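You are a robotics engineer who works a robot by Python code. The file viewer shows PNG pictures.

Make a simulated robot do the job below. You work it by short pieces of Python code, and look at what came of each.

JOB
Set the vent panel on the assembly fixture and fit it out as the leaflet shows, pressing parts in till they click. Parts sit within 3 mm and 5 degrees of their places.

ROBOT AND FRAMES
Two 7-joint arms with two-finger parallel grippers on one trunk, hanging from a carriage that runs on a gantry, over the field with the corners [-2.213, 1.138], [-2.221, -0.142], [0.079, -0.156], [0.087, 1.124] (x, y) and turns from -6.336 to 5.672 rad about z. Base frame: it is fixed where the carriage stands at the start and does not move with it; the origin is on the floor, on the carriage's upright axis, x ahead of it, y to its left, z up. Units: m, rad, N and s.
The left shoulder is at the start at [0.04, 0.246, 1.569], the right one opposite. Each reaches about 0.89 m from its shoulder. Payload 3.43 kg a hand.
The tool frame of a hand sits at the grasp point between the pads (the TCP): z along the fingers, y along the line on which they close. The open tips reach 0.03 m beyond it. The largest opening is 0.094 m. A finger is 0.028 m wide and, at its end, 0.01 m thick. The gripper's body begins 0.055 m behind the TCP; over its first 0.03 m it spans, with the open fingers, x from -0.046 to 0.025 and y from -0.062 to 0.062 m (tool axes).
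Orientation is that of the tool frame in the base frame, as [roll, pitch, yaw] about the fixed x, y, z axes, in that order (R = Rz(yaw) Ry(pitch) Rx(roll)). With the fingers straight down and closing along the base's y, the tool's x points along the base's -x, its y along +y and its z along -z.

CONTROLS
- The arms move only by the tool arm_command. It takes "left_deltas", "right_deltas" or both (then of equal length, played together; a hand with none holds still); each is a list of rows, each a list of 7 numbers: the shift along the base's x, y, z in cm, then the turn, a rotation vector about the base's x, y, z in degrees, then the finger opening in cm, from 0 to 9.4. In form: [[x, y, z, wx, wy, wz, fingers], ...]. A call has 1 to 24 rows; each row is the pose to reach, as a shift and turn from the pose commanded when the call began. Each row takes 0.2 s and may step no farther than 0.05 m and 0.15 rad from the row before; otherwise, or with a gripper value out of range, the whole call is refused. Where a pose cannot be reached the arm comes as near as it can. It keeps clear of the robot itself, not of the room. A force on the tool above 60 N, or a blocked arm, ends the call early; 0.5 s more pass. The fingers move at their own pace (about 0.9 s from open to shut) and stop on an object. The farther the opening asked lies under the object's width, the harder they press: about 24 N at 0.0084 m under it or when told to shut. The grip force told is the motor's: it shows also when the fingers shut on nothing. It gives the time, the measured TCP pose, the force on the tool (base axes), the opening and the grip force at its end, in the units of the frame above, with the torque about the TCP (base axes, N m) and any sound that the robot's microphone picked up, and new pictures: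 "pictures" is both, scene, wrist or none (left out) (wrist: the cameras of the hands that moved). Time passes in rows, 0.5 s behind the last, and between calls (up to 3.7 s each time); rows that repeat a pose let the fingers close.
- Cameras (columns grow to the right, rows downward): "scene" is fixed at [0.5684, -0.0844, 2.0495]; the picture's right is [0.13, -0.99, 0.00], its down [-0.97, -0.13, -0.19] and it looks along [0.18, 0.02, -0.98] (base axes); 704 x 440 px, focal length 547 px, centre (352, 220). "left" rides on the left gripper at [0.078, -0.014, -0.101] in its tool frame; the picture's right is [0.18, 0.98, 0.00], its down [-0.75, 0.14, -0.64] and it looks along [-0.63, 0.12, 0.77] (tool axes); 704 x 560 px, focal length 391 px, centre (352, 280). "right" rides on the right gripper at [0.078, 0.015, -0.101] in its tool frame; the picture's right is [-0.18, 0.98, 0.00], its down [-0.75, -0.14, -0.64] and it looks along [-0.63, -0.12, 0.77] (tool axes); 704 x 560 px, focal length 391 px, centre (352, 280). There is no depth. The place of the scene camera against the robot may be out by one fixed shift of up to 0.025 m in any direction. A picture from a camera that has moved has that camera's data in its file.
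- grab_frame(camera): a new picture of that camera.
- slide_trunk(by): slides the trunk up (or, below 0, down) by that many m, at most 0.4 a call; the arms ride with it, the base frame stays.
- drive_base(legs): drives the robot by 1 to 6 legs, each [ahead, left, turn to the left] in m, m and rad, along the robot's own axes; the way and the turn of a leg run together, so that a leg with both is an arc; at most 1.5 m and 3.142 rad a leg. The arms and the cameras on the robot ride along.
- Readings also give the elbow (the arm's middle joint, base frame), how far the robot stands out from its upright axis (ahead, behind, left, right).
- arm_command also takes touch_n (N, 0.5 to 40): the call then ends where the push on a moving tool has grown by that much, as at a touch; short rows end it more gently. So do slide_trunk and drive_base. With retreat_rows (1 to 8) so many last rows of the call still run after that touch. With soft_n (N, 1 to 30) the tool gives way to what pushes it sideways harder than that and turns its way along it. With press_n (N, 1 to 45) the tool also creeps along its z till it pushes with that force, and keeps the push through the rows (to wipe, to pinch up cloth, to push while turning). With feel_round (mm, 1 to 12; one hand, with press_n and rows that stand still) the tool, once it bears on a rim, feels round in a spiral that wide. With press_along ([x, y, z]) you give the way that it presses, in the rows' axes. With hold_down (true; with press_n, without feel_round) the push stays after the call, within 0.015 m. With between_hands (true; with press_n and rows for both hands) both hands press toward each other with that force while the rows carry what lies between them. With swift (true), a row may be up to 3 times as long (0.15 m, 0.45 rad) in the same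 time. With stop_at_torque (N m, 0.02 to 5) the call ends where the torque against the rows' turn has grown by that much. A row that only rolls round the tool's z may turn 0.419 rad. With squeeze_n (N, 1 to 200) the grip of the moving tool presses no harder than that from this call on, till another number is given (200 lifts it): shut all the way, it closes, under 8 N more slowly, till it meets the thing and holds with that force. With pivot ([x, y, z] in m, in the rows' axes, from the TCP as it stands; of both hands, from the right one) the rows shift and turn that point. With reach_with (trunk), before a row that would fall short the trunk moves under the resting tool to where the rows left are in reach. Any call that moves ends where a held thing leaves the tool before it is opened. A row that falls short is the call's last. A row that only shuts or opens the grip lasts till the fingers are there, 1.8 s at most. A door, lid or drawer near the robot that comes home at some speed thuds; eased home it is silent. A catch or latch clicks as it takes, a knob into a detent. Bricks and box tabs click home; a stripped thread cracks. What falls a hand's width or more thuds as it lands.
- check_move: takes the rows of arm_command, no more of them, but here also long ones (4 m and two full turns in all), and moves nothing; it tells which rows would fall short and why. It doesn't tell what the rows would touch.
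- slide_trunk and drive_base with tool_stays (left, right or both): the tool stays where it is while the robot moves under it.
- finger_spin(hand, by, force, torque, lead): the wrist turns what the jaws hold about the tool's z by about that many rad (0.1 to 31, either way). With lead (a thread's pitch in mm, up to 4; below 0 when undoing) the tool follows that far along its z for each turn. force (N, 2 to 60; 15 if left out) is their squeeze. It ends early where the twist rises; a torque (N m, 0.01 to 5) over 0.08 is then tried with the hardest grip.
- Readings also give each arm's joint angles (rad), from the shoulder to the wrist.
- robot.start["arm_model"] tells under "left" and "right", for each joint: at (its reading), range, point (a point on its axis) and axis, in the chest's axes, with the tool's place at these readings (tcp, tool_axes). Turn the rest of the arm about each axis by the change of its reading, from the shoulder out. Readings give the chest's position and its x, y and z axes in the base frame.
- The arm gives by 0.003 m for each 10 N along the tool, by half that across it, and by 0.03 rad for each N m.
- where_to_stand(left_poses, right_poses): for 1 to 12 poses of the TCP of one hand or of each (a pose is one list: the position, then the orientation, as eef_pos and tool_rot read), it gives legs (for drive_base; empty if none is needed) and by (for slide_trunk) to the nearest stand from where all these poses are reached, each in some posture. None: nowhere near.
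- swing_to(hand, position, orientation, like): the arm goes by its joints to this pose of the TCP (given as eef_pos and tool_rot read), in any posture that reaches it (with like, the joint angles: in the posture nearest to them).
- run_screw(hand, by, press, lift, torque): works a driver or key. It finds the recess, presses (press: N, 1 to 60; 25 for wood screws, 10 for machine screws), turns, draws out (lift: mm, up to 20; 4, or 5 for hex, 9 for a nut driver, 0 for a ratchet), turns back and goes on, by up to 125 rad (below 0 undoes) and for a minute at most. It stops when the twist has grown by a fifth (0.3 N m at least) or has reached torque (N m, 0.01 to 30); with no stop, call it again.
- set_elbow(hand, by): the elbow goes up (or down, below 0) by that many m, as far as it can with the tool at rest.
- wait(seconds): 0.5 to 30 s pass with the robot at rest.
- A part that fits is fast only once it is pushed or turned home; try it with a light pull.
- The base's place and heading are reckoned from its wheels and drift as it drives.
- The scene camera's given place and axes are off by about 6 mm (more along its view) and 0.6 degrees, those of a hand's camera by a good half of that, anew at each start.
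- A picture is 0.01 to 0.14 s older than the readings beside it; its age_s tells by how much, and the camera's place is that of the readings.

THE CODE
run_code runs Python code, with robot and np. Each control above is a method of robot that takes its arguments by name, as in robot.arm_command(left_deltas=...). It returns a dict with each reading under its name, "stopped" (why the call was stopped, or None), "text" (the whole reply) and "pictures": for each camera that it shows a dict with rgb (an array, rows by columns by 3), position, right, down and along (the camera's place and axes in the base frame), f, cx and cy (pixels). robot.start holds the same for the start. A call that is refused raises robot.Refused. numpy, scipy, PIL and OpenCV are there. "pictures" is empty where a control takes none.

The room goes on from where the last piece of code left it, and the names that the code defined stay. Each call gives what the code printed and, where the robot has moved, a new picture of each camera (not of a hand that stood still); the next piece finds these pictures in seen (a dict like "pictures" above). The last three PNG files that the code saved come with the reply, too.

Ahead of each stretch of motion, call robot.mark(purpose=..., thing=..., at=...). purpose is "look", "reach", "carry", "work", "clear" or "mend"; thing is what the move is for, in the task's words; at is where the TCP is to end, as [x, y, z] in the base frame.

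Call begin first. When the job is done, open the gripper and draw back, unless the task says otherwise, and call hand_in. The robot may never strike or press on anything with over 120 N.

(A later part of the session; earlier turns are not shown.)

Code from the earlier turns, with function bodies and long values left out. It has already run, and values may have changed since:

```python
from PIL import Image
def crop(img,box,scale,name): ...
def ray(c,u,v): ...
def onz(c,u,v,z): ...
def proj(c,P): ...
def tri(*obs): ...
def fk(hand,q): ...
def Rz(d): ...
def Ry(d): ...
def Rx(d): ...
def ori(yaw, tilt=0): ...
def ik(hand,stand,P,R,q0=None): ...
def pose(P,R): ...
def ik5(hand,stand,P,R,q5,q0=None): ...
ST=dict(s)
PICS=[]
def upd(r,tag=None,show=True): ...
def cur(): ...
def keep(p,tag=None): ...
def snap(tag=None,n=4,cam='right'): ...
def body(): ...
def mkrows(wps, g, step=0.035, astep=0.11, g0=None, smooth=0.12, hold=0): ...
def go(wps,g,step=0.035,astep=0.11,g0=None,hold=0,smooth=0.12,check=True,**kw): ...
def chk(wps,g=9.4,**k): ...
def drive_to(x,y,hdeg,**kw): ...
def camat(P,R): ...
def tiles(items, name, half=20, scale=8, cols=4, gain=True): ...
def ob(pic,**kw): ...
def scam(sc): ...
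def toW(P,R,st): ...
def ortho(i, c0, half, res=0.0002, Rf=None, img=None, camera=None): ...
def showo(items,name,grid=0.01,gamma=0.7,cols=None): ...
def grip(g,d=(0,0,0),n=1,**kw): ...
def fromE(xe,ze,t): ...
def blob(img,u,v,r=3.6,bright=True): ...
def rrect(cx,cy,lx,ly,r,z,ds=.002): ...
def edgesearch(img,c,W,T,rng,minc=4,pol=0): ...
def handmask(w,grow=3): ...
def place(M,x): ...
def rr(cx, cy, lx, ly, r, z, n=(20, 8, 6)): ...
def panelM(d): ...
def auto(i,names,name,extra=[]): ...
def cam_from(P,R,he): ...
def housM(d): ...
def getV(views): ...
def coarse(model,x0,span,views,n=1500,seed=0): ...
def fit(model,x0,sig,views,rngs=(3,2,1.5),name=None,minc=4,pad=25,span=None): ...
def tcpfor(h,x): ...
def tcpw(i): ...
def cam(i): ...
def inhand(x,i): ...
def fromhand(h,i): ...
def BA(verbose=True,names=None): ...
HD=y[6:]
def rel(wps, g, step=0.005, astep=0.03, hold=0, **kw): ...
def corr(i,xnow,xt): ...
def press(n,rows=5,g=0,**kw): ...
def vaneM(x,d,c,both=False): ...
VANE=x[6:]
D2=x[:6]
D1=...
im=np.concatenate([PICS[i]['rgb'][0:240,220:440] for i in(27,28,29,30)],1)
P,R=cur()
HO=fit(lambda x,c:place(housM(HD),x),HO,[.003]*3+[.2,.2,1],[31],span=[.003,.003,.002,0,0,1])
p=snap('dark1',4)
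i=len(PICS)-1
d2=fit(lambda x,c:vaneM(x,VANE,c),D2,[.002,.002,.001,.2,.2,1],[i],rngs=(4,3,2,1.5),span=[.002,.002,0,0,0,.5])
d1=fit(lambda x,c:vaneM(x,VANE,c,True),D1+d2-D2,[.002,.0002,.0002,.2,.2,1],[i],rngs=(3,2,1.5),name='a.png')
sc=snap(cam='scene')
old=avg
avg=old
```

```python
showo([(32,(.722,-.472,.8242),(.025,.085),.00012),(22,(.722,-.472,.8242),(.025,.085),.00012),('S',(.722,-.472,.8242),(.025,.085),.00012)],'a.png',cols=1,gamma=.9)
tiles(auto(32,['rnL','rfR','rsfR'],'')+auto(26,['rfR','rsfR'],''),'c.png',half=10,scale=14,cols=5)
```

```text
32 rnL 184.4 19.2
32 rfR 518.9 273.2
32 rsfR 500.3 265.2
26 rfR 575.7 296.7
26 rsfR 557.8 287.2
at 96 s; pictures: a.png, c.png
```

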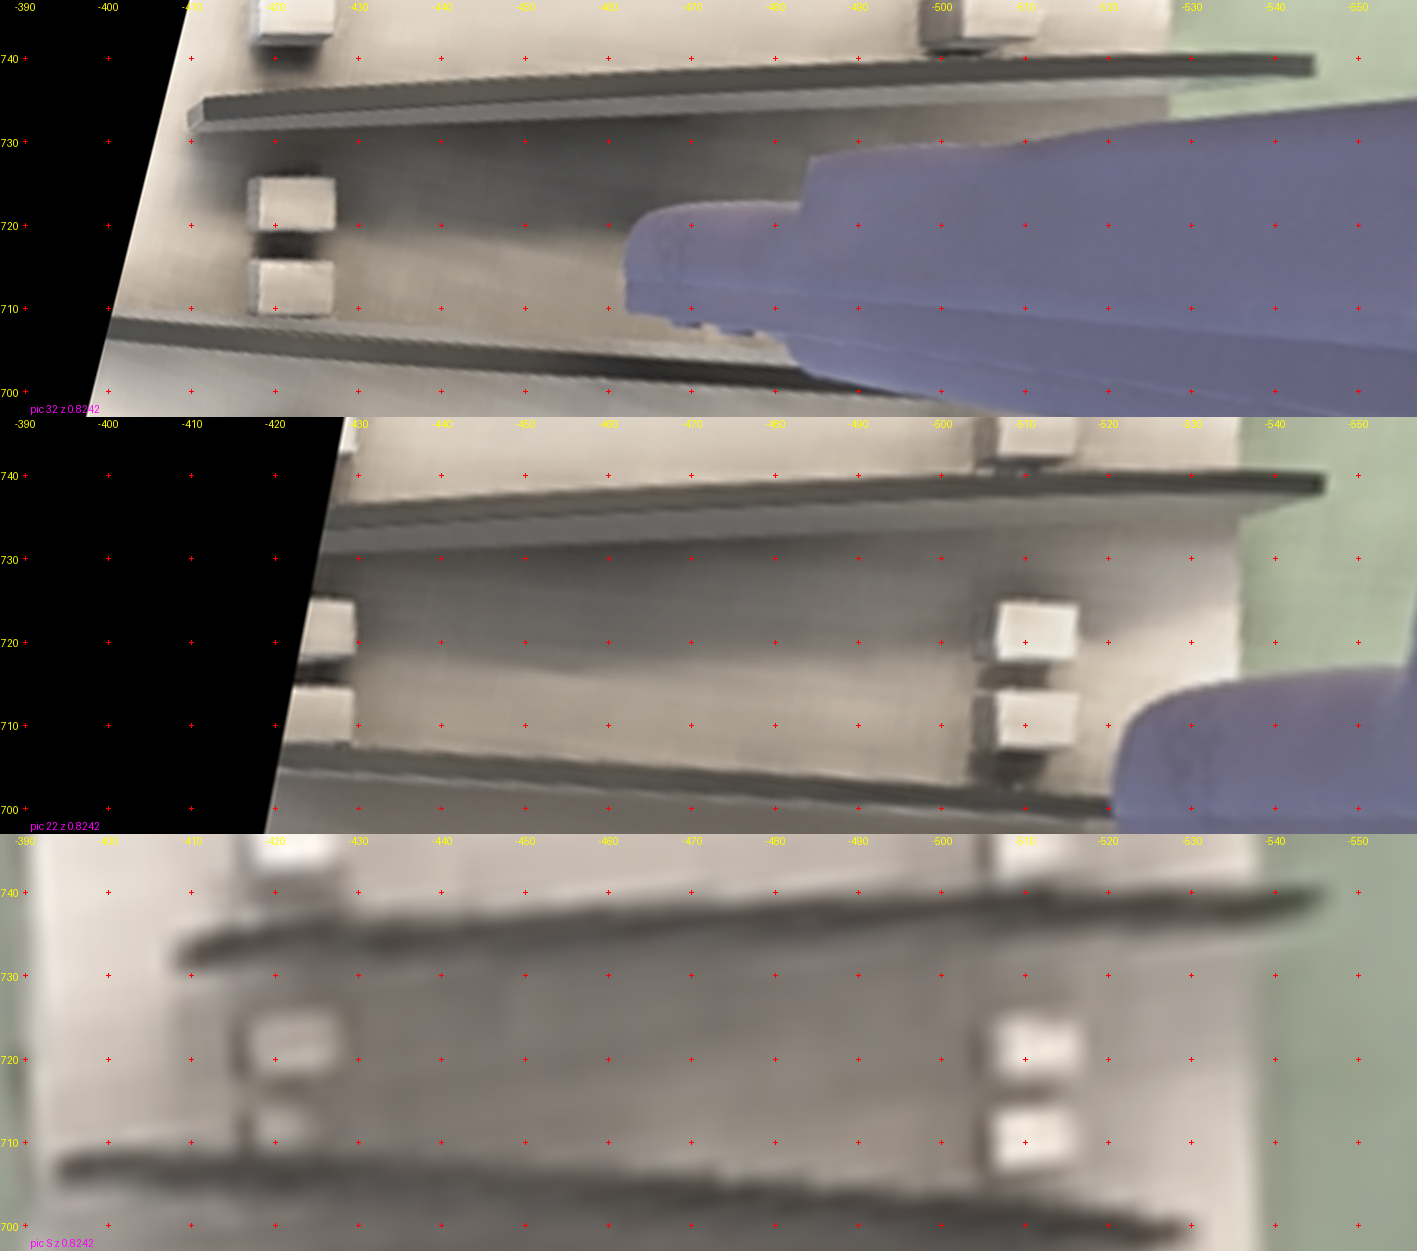

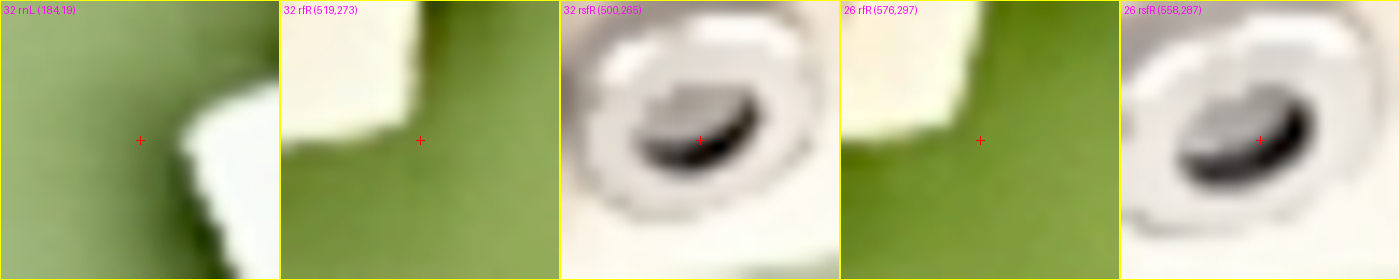

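```python
rel([([-.0002,0,-.007],[0,0,-.3]),([-.0002,0,-.0218],[0,0,-.3])],1.2,step=.007)
p=snap('atdark1',2);i=len(PICS)-1
d1=fit(lambda x,c:vaneM(x,VANE,c,True),d1,[.002,.0002,.0002,.2,.2,1],[i],rngs=(3,2,1.5),span=[.003,0,0,0,0,1])
P,R=cur();dx=d1[0]-P[0];print(dx)
assert abs(dx)<.003
grip(0,d=(dx*.7,0,0),n=2)
p=snap('dark1grip',4);i=len(PICS)-1
showo([(i,(.722,-.472,.8242),(.025,.085),.00012)],'a.png',cols=1,gamma=.9)
```

```text
t 97.0 P [ 0.7042 -0.4646  0.856 ] zaxis [ 0.001 -0.005 -1.   ] yaw -93.8 F [-0.6, -0.3, -0.2] T [0.01, 0.01, -0.01] w 0.0119 g 0.0 stop: None
   | right joints allow a turn about the tool's z of: [3.316, -5.934]
pic 33 atdark1
fit [  0.7021  -0.4629   0.8066   0.5503  -0.1155 -94.5353] n 57 med|e| 0.30 sd [0.0001 0.0002 0.0002 0.145  0.1997 0.0842]
-0.00209220265576604
t 97.5 P [ 0.7022 -0.4646  0.8574] zaxis [ 0.001 -0.005 -1.   ] yaw -93.8 F [-0.2, -0.2, 0.3] T [0.0, 0.0, 0.01] w 0.0022 g 24.4 stop: None
   | right joints allow a turn about the tool's z of: [3.316, -5.934]
pic 34 dark1grip
at 98 s; pictures: scene, right, a.png
```

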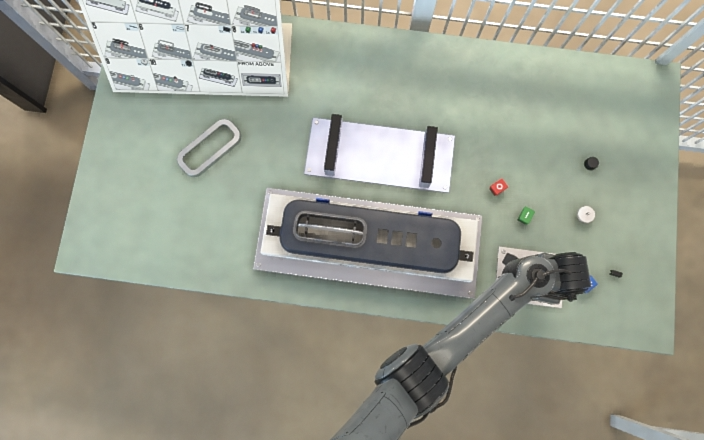

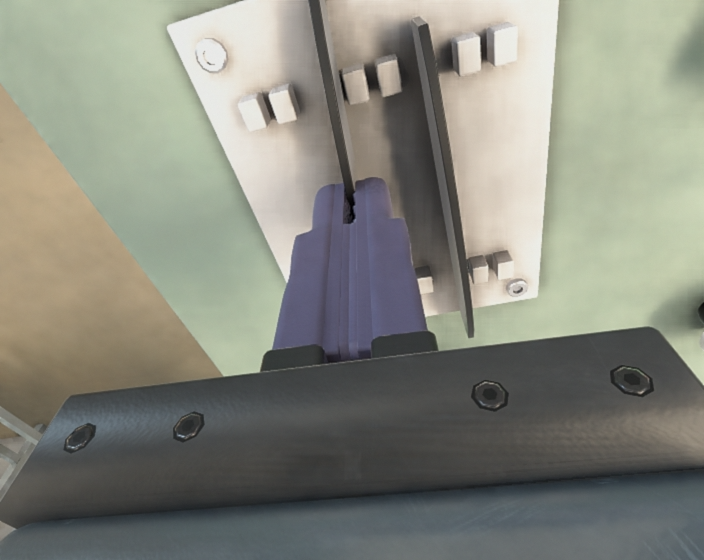

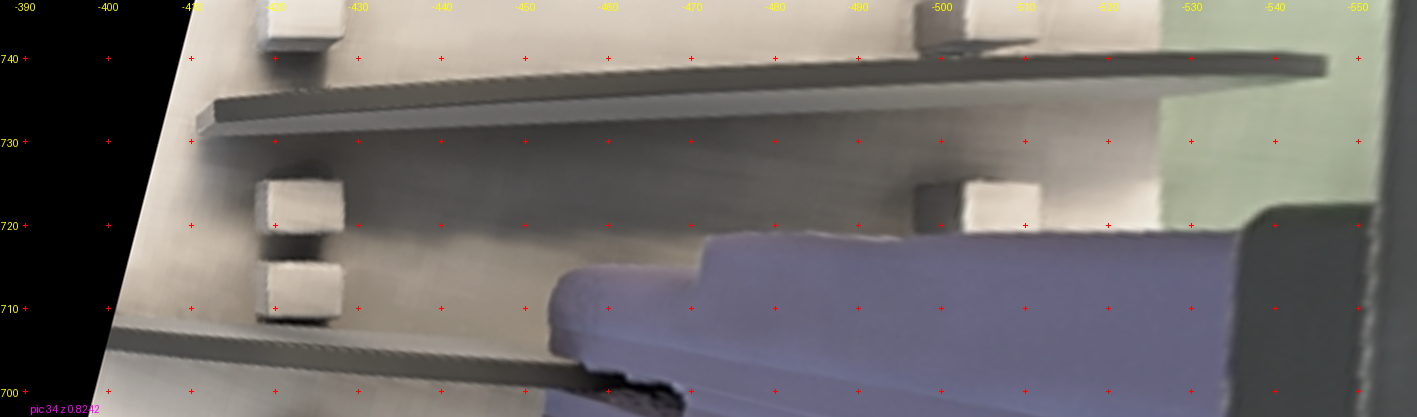

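```python
hv=inhand(np.array([.7022,-.46435,.8069,0,0,-93.8]),34);hv[0][1]=0;print(hv)
def teethM():
    return np.concatenate([rr(sx*.0503,sy*.0076,.0046,.0076,0,-.0085,(3,5,0)) for sx in(1,-1) for sy in(1,-1)]+[rr(sx*.0503,sy*.0213,.0044,.0048,0,-.0085,(0,4,0)) for sx in(1,-1) for sy in(1,-1)])
HM=np.r_[housM(HD),teethM()]
robot.mark(purpose='carry',thing='dark vane',at=[.7657,-.017,.958])
upd(robot.slide_trunk(by=0.14))
W=[((.7657,-.07,.997),ori(-90.3)),((.7657,-.017,.987),ori(-90.3))]
rows=mkrows(W,0);t=robot.check_move(right_deltas=rows)['text'];print(len(rows),t)
if 'every row' in t:
    upd(robot.arm_command(right_deltas=rows));body()
    p=snap('dark1hover',6);i=len(PICS)-1
    HO=fit(lambda x,c:place(HM,x),HO,[.003]*3+[.2,.2,1],[i],span=[.003,.003,.002,0,0,1],name='a.png')
    v=fit(lambda x,c:vaneM(x,VANE,c,True),fromhand(hv,i),[.001,.0001,.0003,.3,.1,1],[i],rngs=(2,1.5,1.5))
    crop(((p['rgb']/255)**.6*255).astype(np.uint8),(170,0,470,350),4,'b.png')
```

```text
(array([0.0005, 0.    , 0.0505]), array([[-1.    , -0.0005, -0.005 ],
       [-0.0005,  1.    ,  0.0016],
       [ 0.005 ,  0.0016, -1.    ]]))
t 99.8 P [ 0.7022 -0.4644  0.9965] zaxis [ 0.001 -0.005 -1.   ] yaw -93.9 F [-0.3, 0.1, -0.4] T [-0.03, -0.01, -0.01] w 0.0019 g 23.4 stop: None
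18 every row is in reach
t 103.6 P [ 0.7649 -0.0169  0.9861] zaxis [-0.008  0.004 -1.   ] yaw -90.0 F [0.8, -0.4, 0.2] T [-0.01, -0.01, 0.0] w 0.0019 g 24.4 stop: None
   | right joints allow a turn about the tool's z of: [2.618, -5.76]
q [0.12, 0.243, 0.881, 1.342, 1.035, -1.648, 0.791] elbow [0.4356, -0.0325, 1.1939] base [0.0759, 0.0169, 1.154] chest [0.0743, 0.018, 1.511]
pic 35 dark1hover
fit [  0.7506  -0.0171   0.9258   0.1791  -0.1333 -90.2241] n 148 med|e| 0.18 sd [0.0001 0.0001 0.0002 0.1676 0.1776 0.078 ]
fit [  0.7642  -0.0162   0.9355  -0.8026   0.5103 -89.9663] n 44 med|e| 0.30 sd [0.0001 0.0001 0.0003 0.1655 0.1    0.1486]
at 104 s; pictures: scene, right, left, a.png, b.png
```

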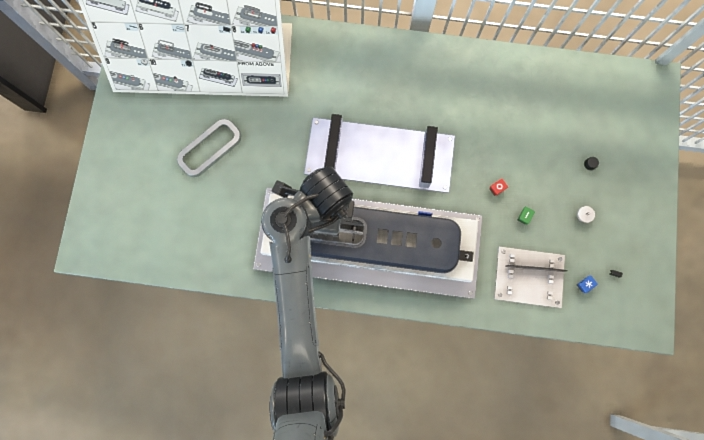

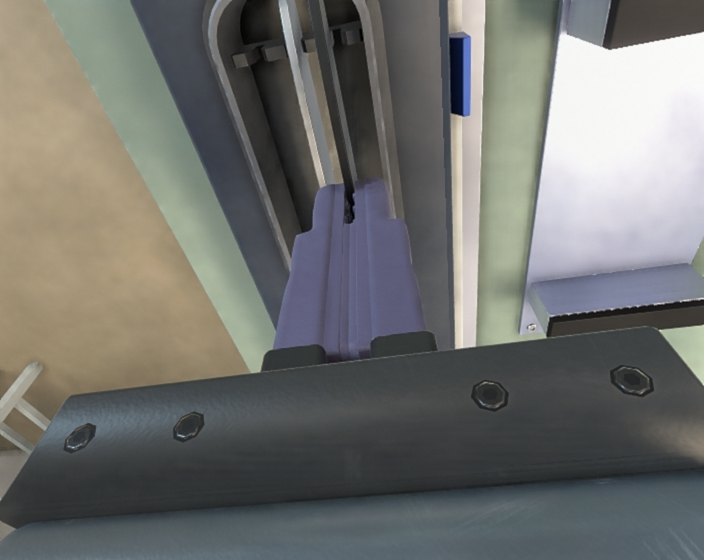

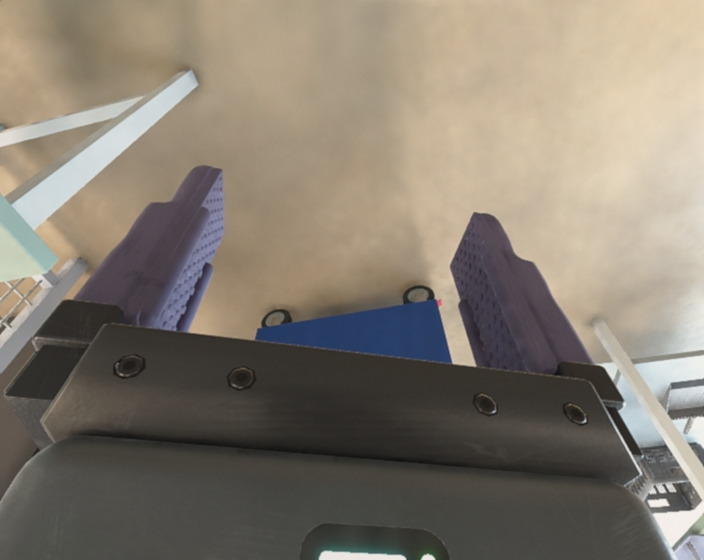

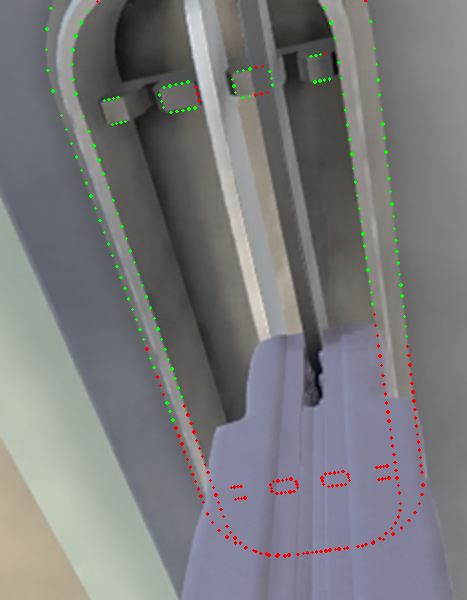

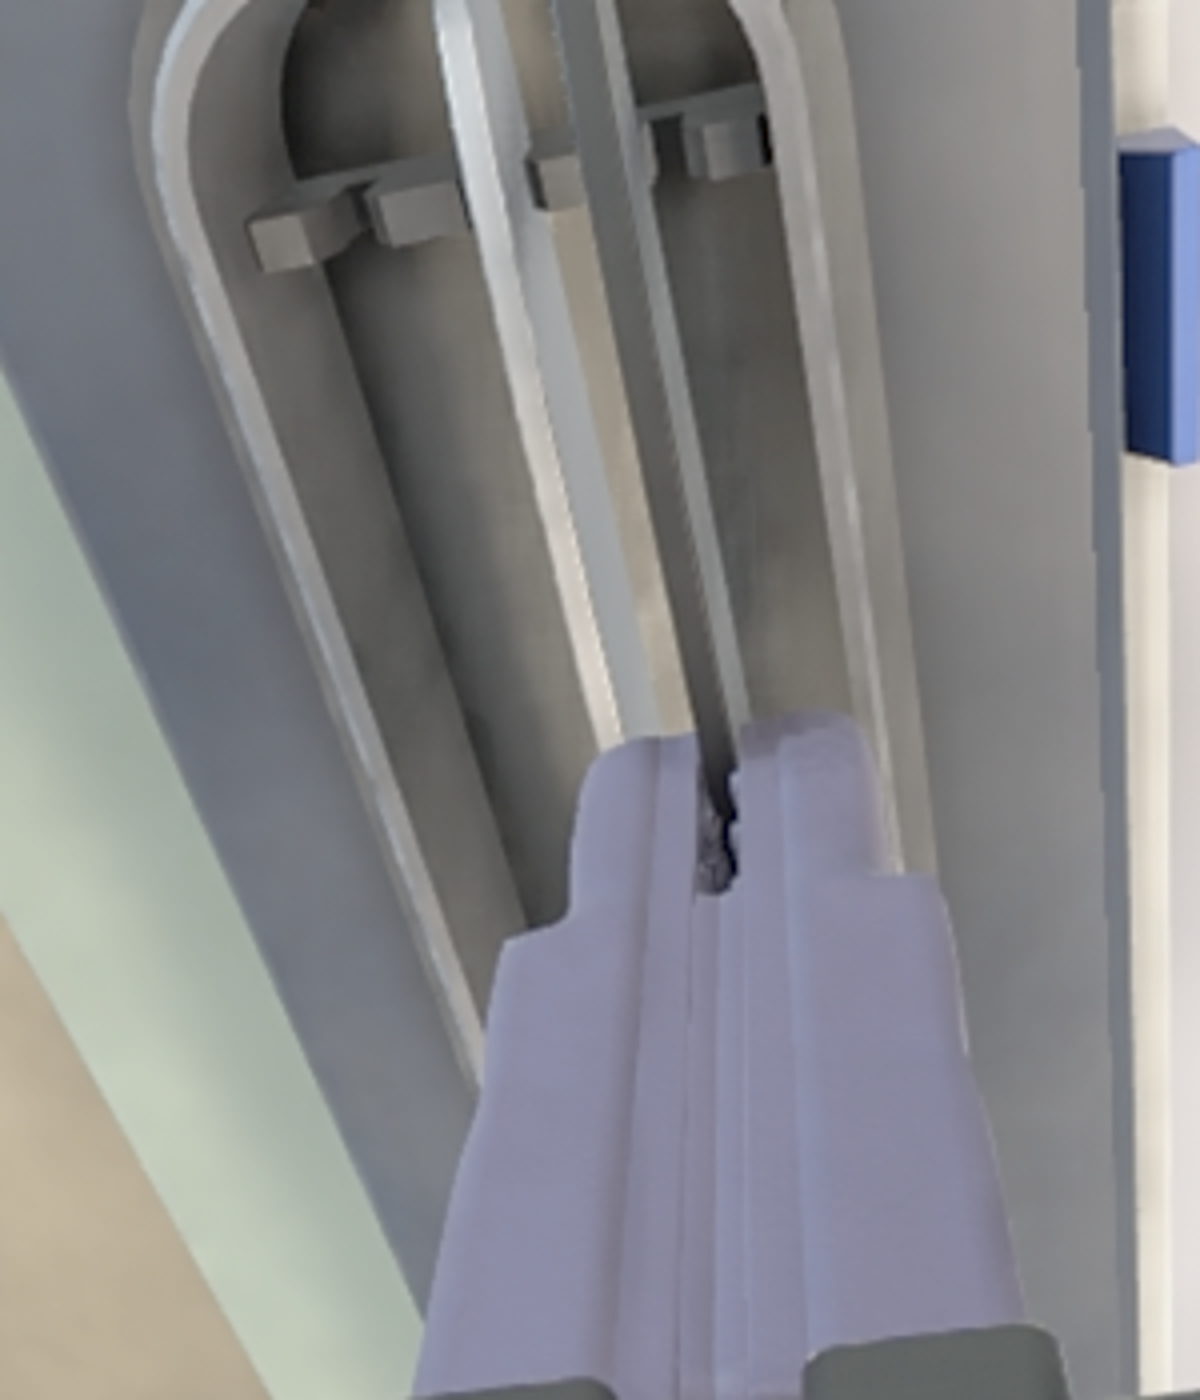

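```python
d,rv=corr(i,v,np.r_[HO[0]+.015,HO[1],HO[2]-.0185,0,0,HO[5]])
rv*=.7;d[0]+=.0001
rel([([d[0],d[1],-.005],rv),([d[0],d[1],d[2]-.003],rv)],0,step=.004,touch_n=6)
p=snap('dark1in',4);i=len(PICS)-1
HO=fit(lambda x,c:place(HM,x),HO,[.003]*3+[.2,.2,1],[i],span=[.003,.003,.002,0,0,1])
print('vane-housing',fromhand(hv,i)-HO)
```

```text
corr [ 0.0008 -0.0005 -0.0282] [-0.5116 -0.8018 -0.2614]
t 105.9 P [ 0.7662 -0.0156  0.9673] zaxis [ 0.001 -0.    -1.   ] yaw -90.2 F [-1.9, 1.9, 0.4] T [0.06, 0.07, -0.02] w 0.0019 g 24.1 stop: stopped in row 9 (right hand): the force on the tool changed by as much as was asked; the commanded pose now lies on the row's line, as far along as the tool got
   | right joints allow a turn about the tool's z of: [3.84, -6.283]
   | stopped in row 9 (right hand): the force on the tool changed by as much as was asked; the commanded pose now lies on the row's line, as far along as the tool got
pic 36 dark1in
fit [  0.75    -0.0162   0.9266   0.3336  -0.0751 -90.2738] n 126 med|e| 0.22 sd [0.0001 0.0001 0.0002 0.1726 0.1744 0.0863]
vane-housing [ 0.0163  0.0011 -0.0098 -0.3911  0.3616  0.0832]
at 106 s; pictures: scene, right
```

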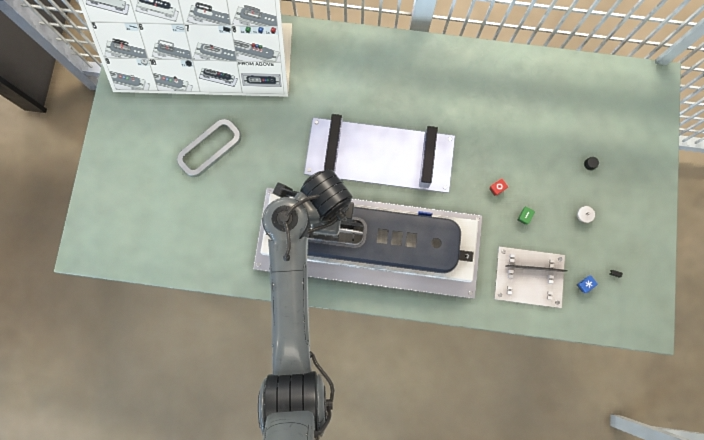

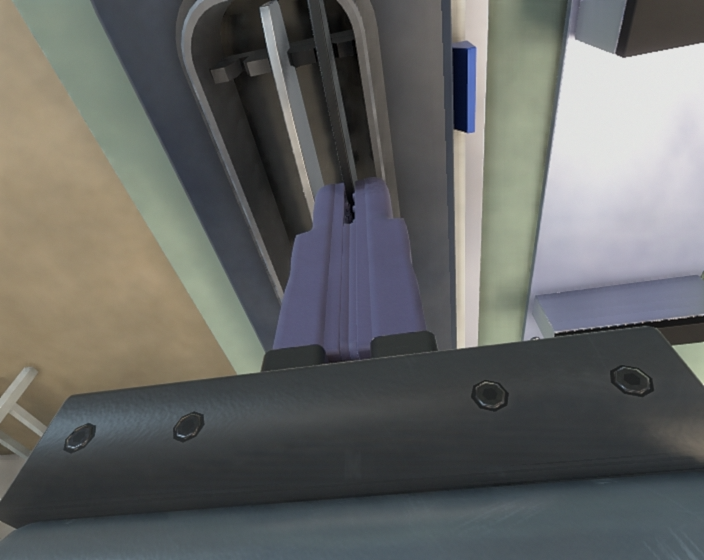

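```python
rel([([-.0014,-.0007,0],[0,0,0]),([-.0016,-.0007,-.012],[0,0,0])],0,step=.0025,touch_n=8)
p=snap('dark1in',4);i=len(PICS)-1
HO=fit(lambda x,c:place(HM,x),np.r_[HO[:3],0,0,HO[5]],[.003]*3+[.2,.2,1],[i],span=[.003,.003,.002,0,0,1])
print('vane-housing',fromhand(hv,i)-HO)
Ro=Rz(HO[5]+90)
showo([(i,HO[:3]-[0,0,.001],(.036,.08),.00012,Ro)],'a.png',cols=1)
```

```text
t 107.7 P [ 0.7655 -0.0171  0.9577] zaxis [ 0.011 -0.004 -1.   ] yaw -90.2 F [-2.2, 1.6, 4.9] T [0.04, 0.0, -0.02] w 0.0019 g 23.9 stop: None
   | right joints allow a turn about the tool's z of: [3.84, -6.283]
pic 37 dark1in
fit [  0.7508  -0.0176   0.9261   0.2155   0.0078 -90.2073] n 126 med|e| 0.25 sd [0.0001 0.     0.0002 0.1708 0.1704 0.0879]
vane-housing [ 0.0153  0.0008 -0.0189  0.3001  0.0497 -0.0378]
at 108 s; pictures: scene, right, a.png
```

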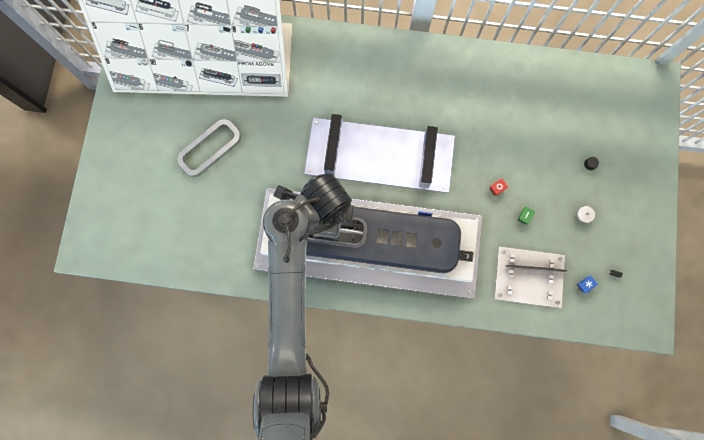

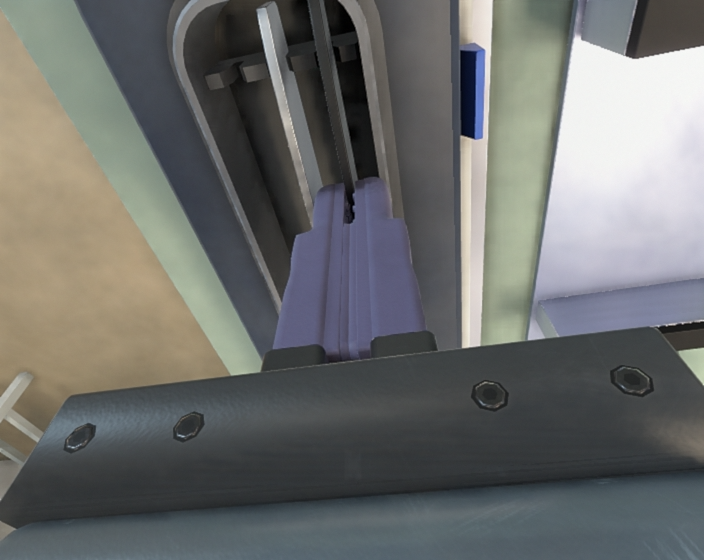

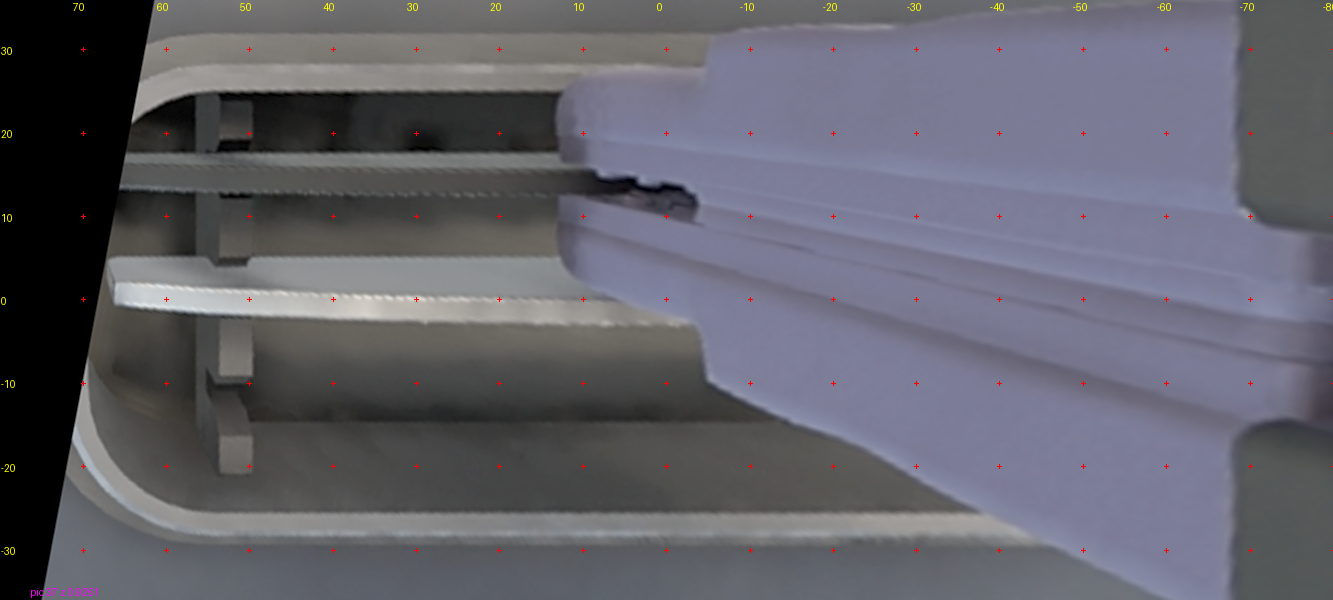

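```python
robot.mark(purpose='work',thing='dark vane',at=[.7655,-.017,.9575])
upd(robot.arm_command(right_deltas=[[-.04,0,0,0,0,0,0]]+[[-.08,0,0,0,0,0,0]]*3,press_n=14))
def release(g,lat=.00015,ax=.0003):
    F=np.array(ST.get('right_force'),float)
    d=np.array([F[0]*lat+F[2]*.00006,F[1]*lat,F[2]*ax+.0005])*100
    return upd(robot.arm_command(right_deltas=[[*map(float,d),0,0,0,0],[*map(float,d),0,0,0,g]]))
robot.mark(purpose='clear',thing='dark vane',at=[.7655,-.017,.99])
release(.6)
```

```text
t 108.8 P [ 0.7652 -0.016   0.958 ] zaxis [ 0.014 -0.002 -1.   ] yaw -90.2 F [-3.5, 2.1, 11.6] T [0.11, 0.0, -0.01] w 0.0019 g 23.5 stop: None
   | right_mean force: [-5.06, 1.81, 14.47]
   | right joints allow a turn about the tool's z of: [3.84, -6.283]
t 109.7 P [ 0.7642 -0.0162  0.9574] zaxis [ 0.004  0.002 -1.   ] yaw -90.2 F [-4.7, 1.3, 7.5] T [0.07, 0.07, -0.05] w 0.0048 g 0.1 stop: None
   | right joints allow a turn about the tool's z of: [3.84, -6.283]
at 110 s; pictures: scene, right
```

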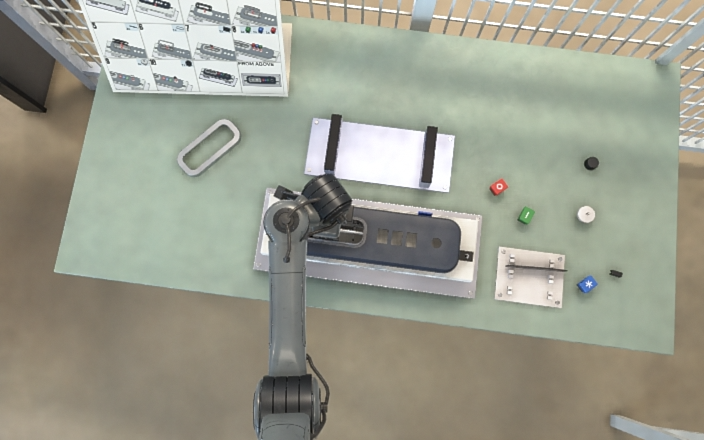

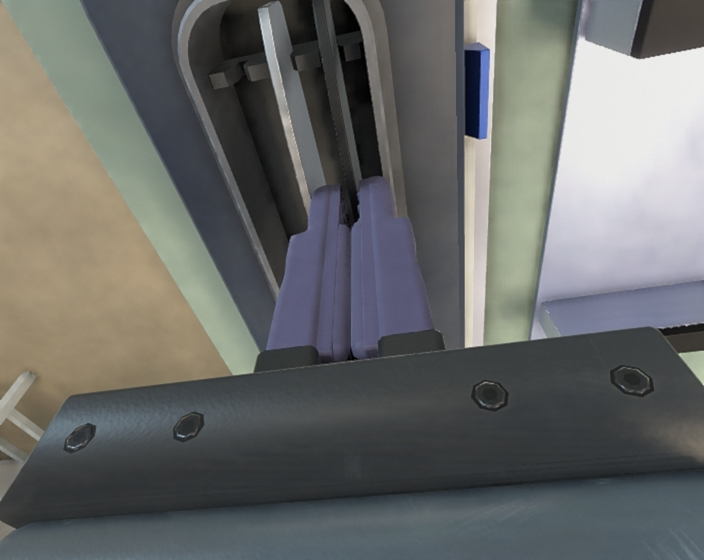

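```python
rel([([0,0,.018],[0,0,0])],.6,step=.008)
p=snap('dark1done',4);i=len(PICS)-1
HO=fit(lambda x,c:place(HM,x),np.r_[HO[:3],0,0,HO[5]],[.003]*3+[.2,.2,1],[i],span=[.003,.003,.002,0,0,1])
showo([(i,HO[:3]-[0,0,.001],(.036,.08),.00012,Rz(HO[5]+90))],'a.png',cols=1)
```

```text
t 111.0 P [ 0.7636 -0.0178  0.9734] zaxis [ 0.006 -0.002 -1.   ] yaw -90.2 F [-0.6, -0.6, 0.0] T [-0.01, 0.0, 0.0] w 0.006 g 0.0 stop: None
   | right joints allow a turn about the tool's z of: [4.014, -6.283]
pic 38 dark1done
fit [  0.7497  -0.0168   0.926    0.0869  -0.0588 -90.1951] n 144 med|e| 0.25 sd [0.0001 0.0001 0.0002 0.1657 0.1762 0.0824]
at 111 s; pictures: scene, right, a.png
```

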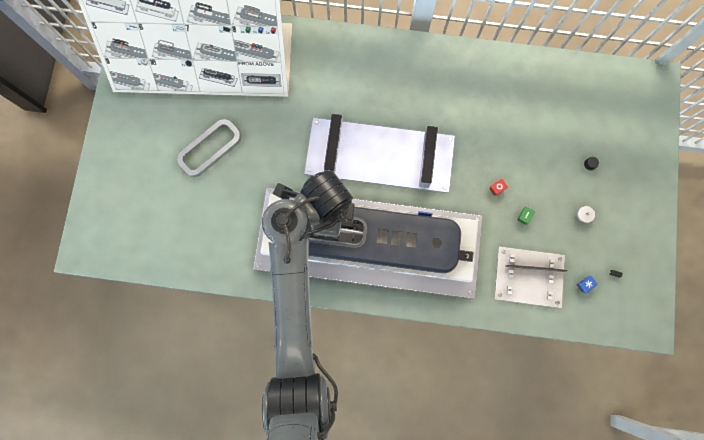

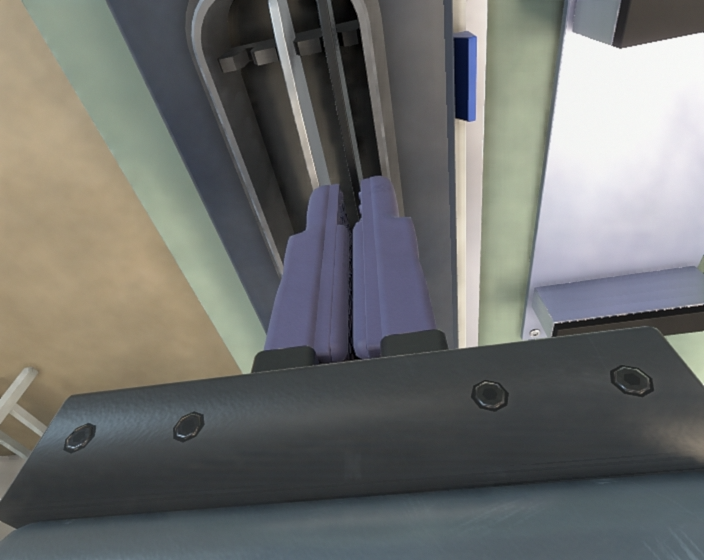

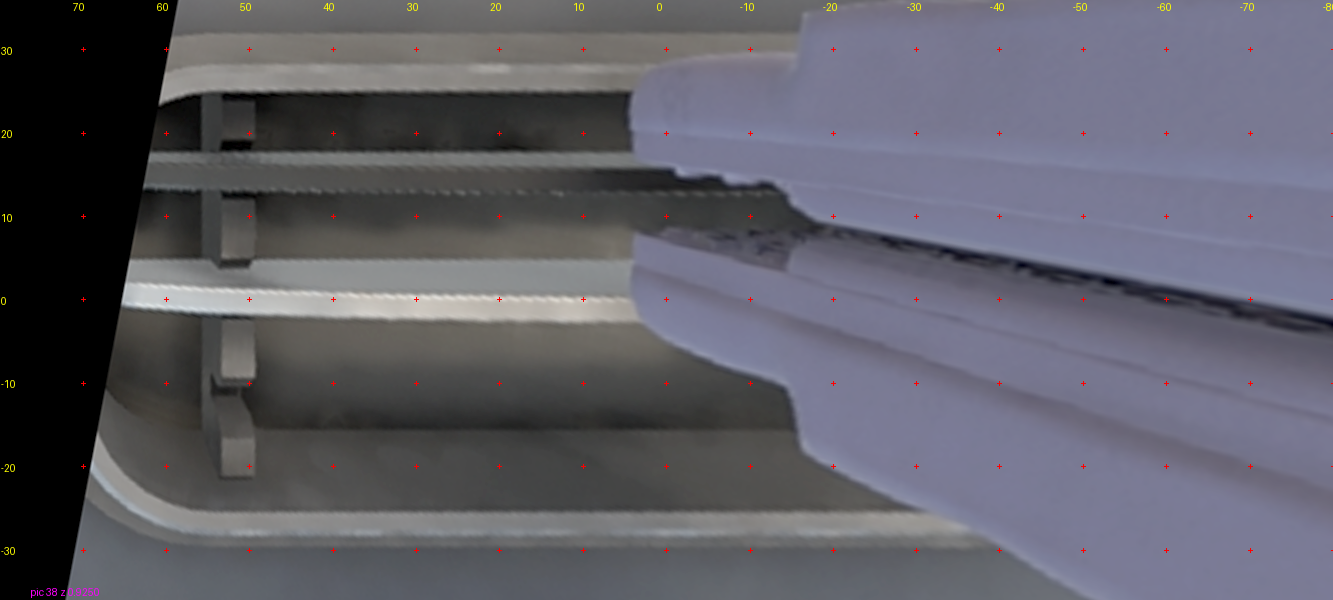

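```python
robot.mark(purpose='reach',thing='dark vane',at=[.7365,-.479,.859])
P,R=cur()
go([(P+[0,-.03,.018],R),((.7365,-.479,1.02),ori(-87.7))],1.2)
upd(robot.slide_trunk(by=-0.142));body()
p=snap('dark2',4);i=len(PICS)-1
d2=fit(lambda x,c:vaneM(x,VANE,c,True),D2,[.002,.001,.0003,.2,.2,1],[i],rngs=(3,2,1.5),span=[.003,0,0,0,0,.5])
showo([(i,(.735,-.472,.8242),(.025,.085),.00012)],'a.png',cols=1,gamma=.9)
sc=snap(cam='scene');old=avg;avg=sc['rgb']
showo([('S',(.75,-.016,.9255),(.04,.09),.00015)],'b.png');avg=old
tiles(auto(i,['rnL','rfL','rfR','rsfR','rnR'],''),'c.png',half=10,scale=14,cols=5)
```

```text
t 115.1 P [ 0.7342 -0.4768  1.021 ] zaxis [ 0.006 -0.001 -1.   ] yaw -87.6 F [-0.7, -0.4, 0.5] T [-0.02, 0.01, 0.0] w 0.0121 g 0.2 stop: None
   | right joints allow a turn about the tool's z of: [3.142, -4.712]
t 117.4 P [ 0.7356 -0.4782  0.8796] zaxis [ 0.006 -0.004 -1.   ] yaw -87.7 F [0.2, 0.3, 0.5] T [0.02, 0.02, -0.01] w 0.0121 g 0.1 stop: None
q [-0.269, 0.73, 2.066, 0.679, 0.48, -1.422, 0.276] elbow [0.5106, -0.2131, 1.1459] base [0.0759, 0.0169, 1.154] chest [0.0746, 0.0191, 1.3706]
pic 39 dark2
fit [  0.7334  -0.479    0.8069   0.167   -0.0399 -87.6135] n 52 med|e| 0.45 sd [0.0001 0.001  0.0003 0.1915 0.1999 0.1124]
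39 rnR 235.3 294.3
at 117 s; pictures: scene, right, left, a.png, b.png, c.png
```

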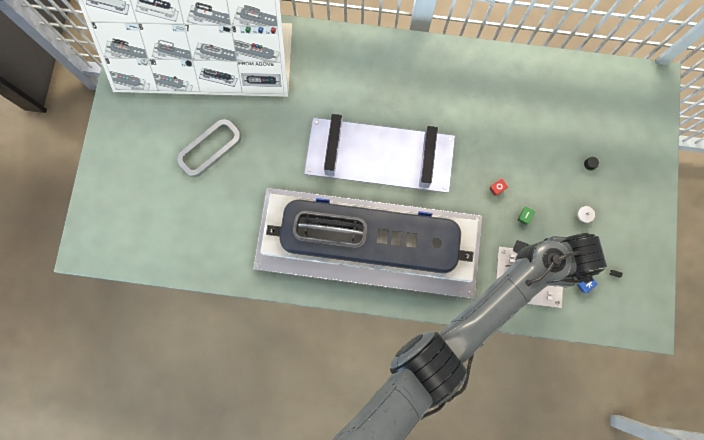

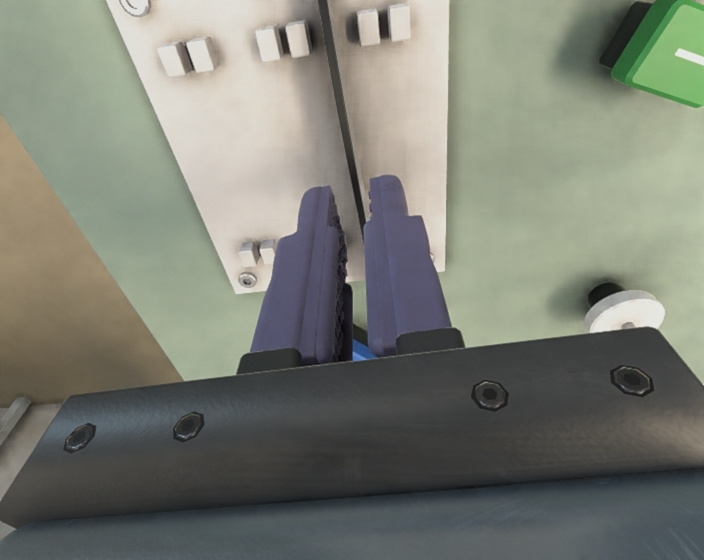

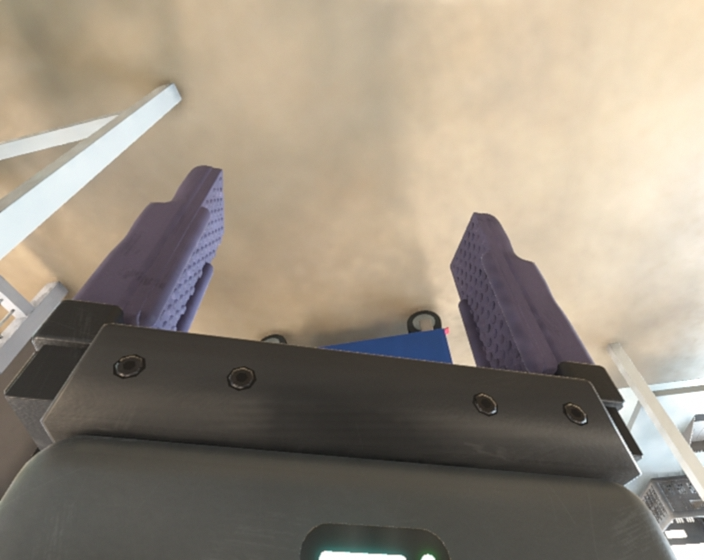

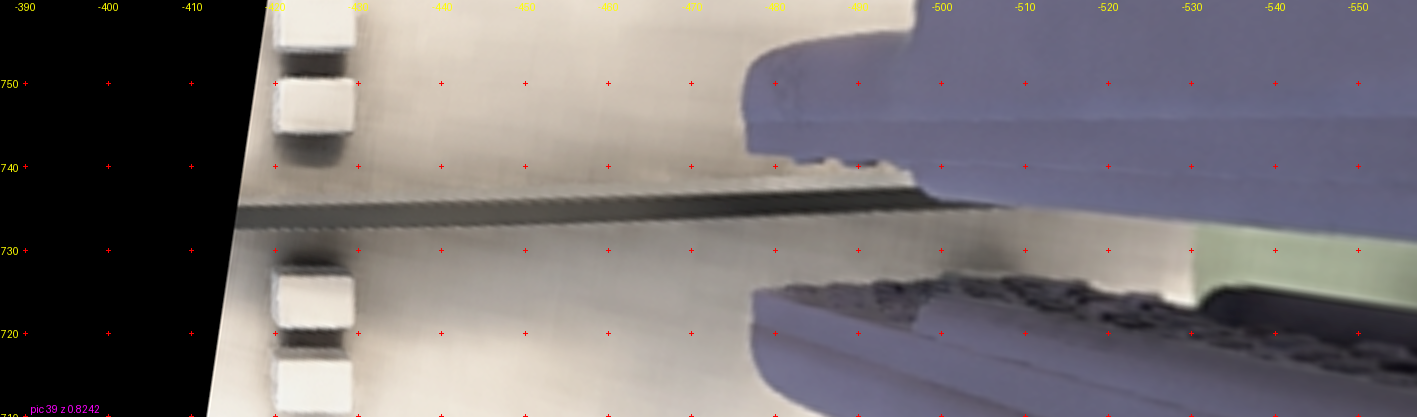

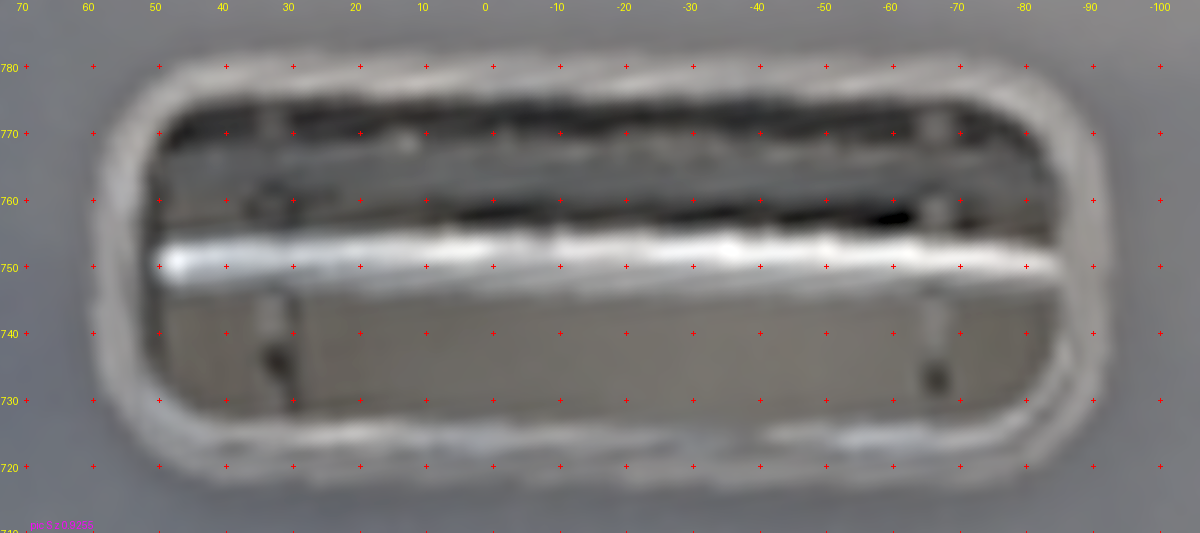

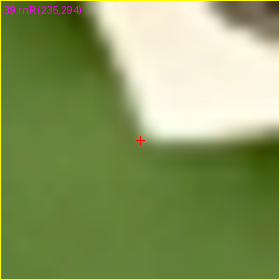

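```python
rel([([.0004,-.0005,-.007],[0,0,0]),([.0004,-.0005,-.0198],[0,0,0])],1.2,step=.007)
p=snap('atdark2',2);i=len(PICS)-1
def vtop(x,c):
    L,th,he_,hm=VANE;u=np.linspace(-.48,.48,60)*L;z=he_+(hm-he_)*(1-(2*u/L)**2);dz=-(hm-he_)*8*u/L**2;o=np.ones_like(u)
    return place(np.r_[np.c_[u,-th/2*o,z,o,0*o,dz],np.c_[u,th/2*o,z,o,0*o,dz]],x)
d2=fit(vtop,D2,[.002,.0002,.0002,.1,.1,1],[i],rngs=(3,2,1.5),span=[.003,0,0,0,0,.5])
P,R=cur();dx=d2[0]-P[0];print(dx)
assert abs(dx)<.003
grip(0,d=(dx*.7,0,0),n=2)
p=snap('dark2grip',4);i=len(PICS)-1
tiles(auto(i,['rnL','rfL','rfR','rsfR','rnR','rsnR'],''),'c.png',half=10,scale=14,cols=5)
```

```text
t 118.8 P [ 0.7355 -0.4767  0.8573] zaxis [ 0.006 -0.004 -1.   ] yaw -87.7 F [-0.5, 0.0, -0.7] T [-0.02, -0.02, 0.04] w 0.0121 g 0.0 stop: None
   | right joints allow a turn about the tool's z of: [2.967, -4.538]
pic 40 atdark2
fit [  0.7365  -0.479    0.8068   0.0119  -0.0524 -87.6749] n 71 med|e| 0.44 sd [0.0001 0.0002 0.0002 0.0998 0.1    0.0924]
0.0010206832400122545
t 119.7 P [ 0.735  -0.4779  0.8582] zaxis [ 0.006 -0.004 -1.   ] yaw -87.7 F [1.0, 0.4, -0.8] T [0.02, 0.02, -0.01] w 0.0021 g 24.3 stop: None
   | right joints allow a turn about the tool's z of: [2.967, -4.538]
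pic 41 dark2grip
41 rnR 227.6 321.4
41 rsnR 240.4 308.8
at 120 s; pictures: scene, right, c.png
```

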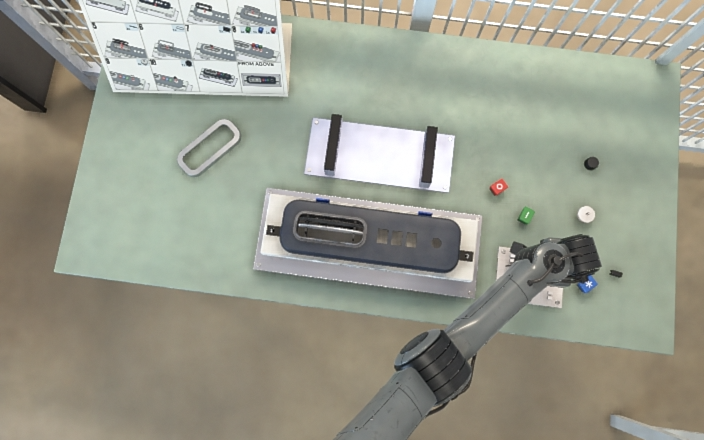

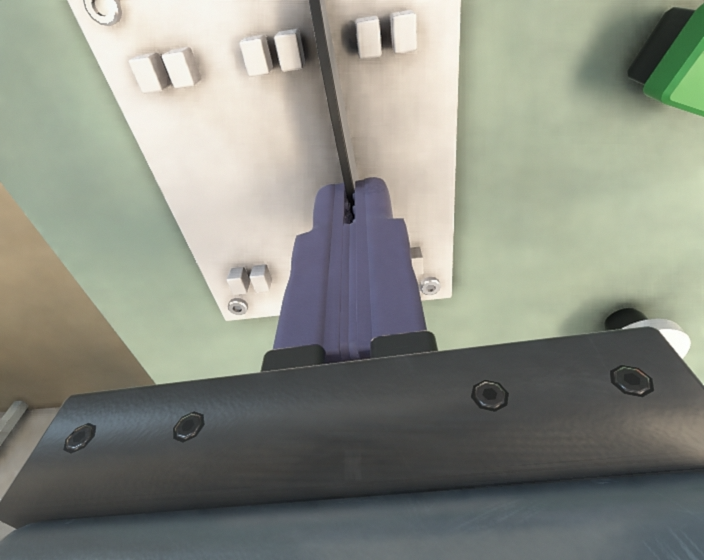

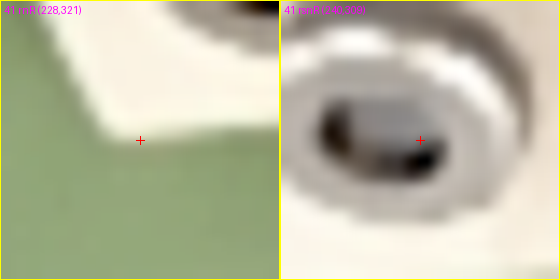

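```python
hv=inhand(np.array([.7352,-.4785,.8069,0,0,-87.7]),41);hv[0][1]=0;print(hv)
robot.mark(purpose='carry',thing='dark vane',at=[.7352,-.017,.958])
upd(robot.slide_trunk(by=0.14))
W=[((.7350,-.07,.997),ori(-90.3)),((.7350,-.017,.985),ori(-90.3))]
rows=mkrows(W,0);t=robot.check_move(right_deltas=rows)['text'];print(len(rows),t)
if 'every row' in t:
    upd(robot.arm_command(right_deltas=rows));body()
    p=snap('dark2hover',6);i=len(PICS)-1
    HO=fit(lambda x,c:place(HM,x),np.r_[HO[:3],0,0,HO[5]],[.003]*3+[.2,.2,1],[i],span=[.003,.003,.002,0,0,1],name='a.png')
    v=fit(vtop,fromhand(hv,i),[.001,.0001,.0003,.1,.1,1],[i],rngs=(2,1.5,1.5))
    print(v-HO)
```

```text
(array([-0.0004,  0.    ,  0.0513]), array([[-1.    , -0.0001, -0.004 ],
       [-0.0001,  1.    ,  0.0056],
       [ 0.004 ,  0.0056, -1.    ]]))
t 122.0 P [ 0.7363 -0.4777  0.9988] zaxis [ 0.006 -0.004 -1.   ] yaw -87.7 F [-0.4, -0.4, -0.3] T [0.0, -0.02, -0.01] w 0.0017 g 24.2 stop: None
18 every row is in reach
t 125.8 P [ 0.7355 -0.0162  0.985 ] zaxis [ 0.001  0.002 -1.   ] yaw -90.3 F [0.2, -0.4, 0.4] T [-0.01, 0.0, -0.02] w 0.0017 g 24.1 stop: None
   | right joints allow a turn about the tool's z of: [2.443, -5.76]
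q [0.04, 0.19, 0.84, 1.456, 1.075, -1.684, 0.806] elbow [0.409, -0.0485, 1.1829] base [0.0759, 0.0169, 1.154] chest [0.0747, 0.0187, 1.51]
pic 42 dark2hover
fit [  0.75    -0.0157   0.9263   0.1425  -0.0482 -90.2685] n 185 med|e| 0.16 sd [0.     0.0001 0.0001 0.1616 0.1228 0.049 ]
fit [  0.7351  -0.0165   0.9337  -0.2825   0.3419 -90.3799] n 39 med|e| 0.11 sd [0.0001 0.0001 0.0003 0.0998 0.1    0.1504]
[-0.0149 -0.0008  0.0073 -0.425   0.3901 -0.1114]
at 126 s; pictures: scene, right, left, a.png
```

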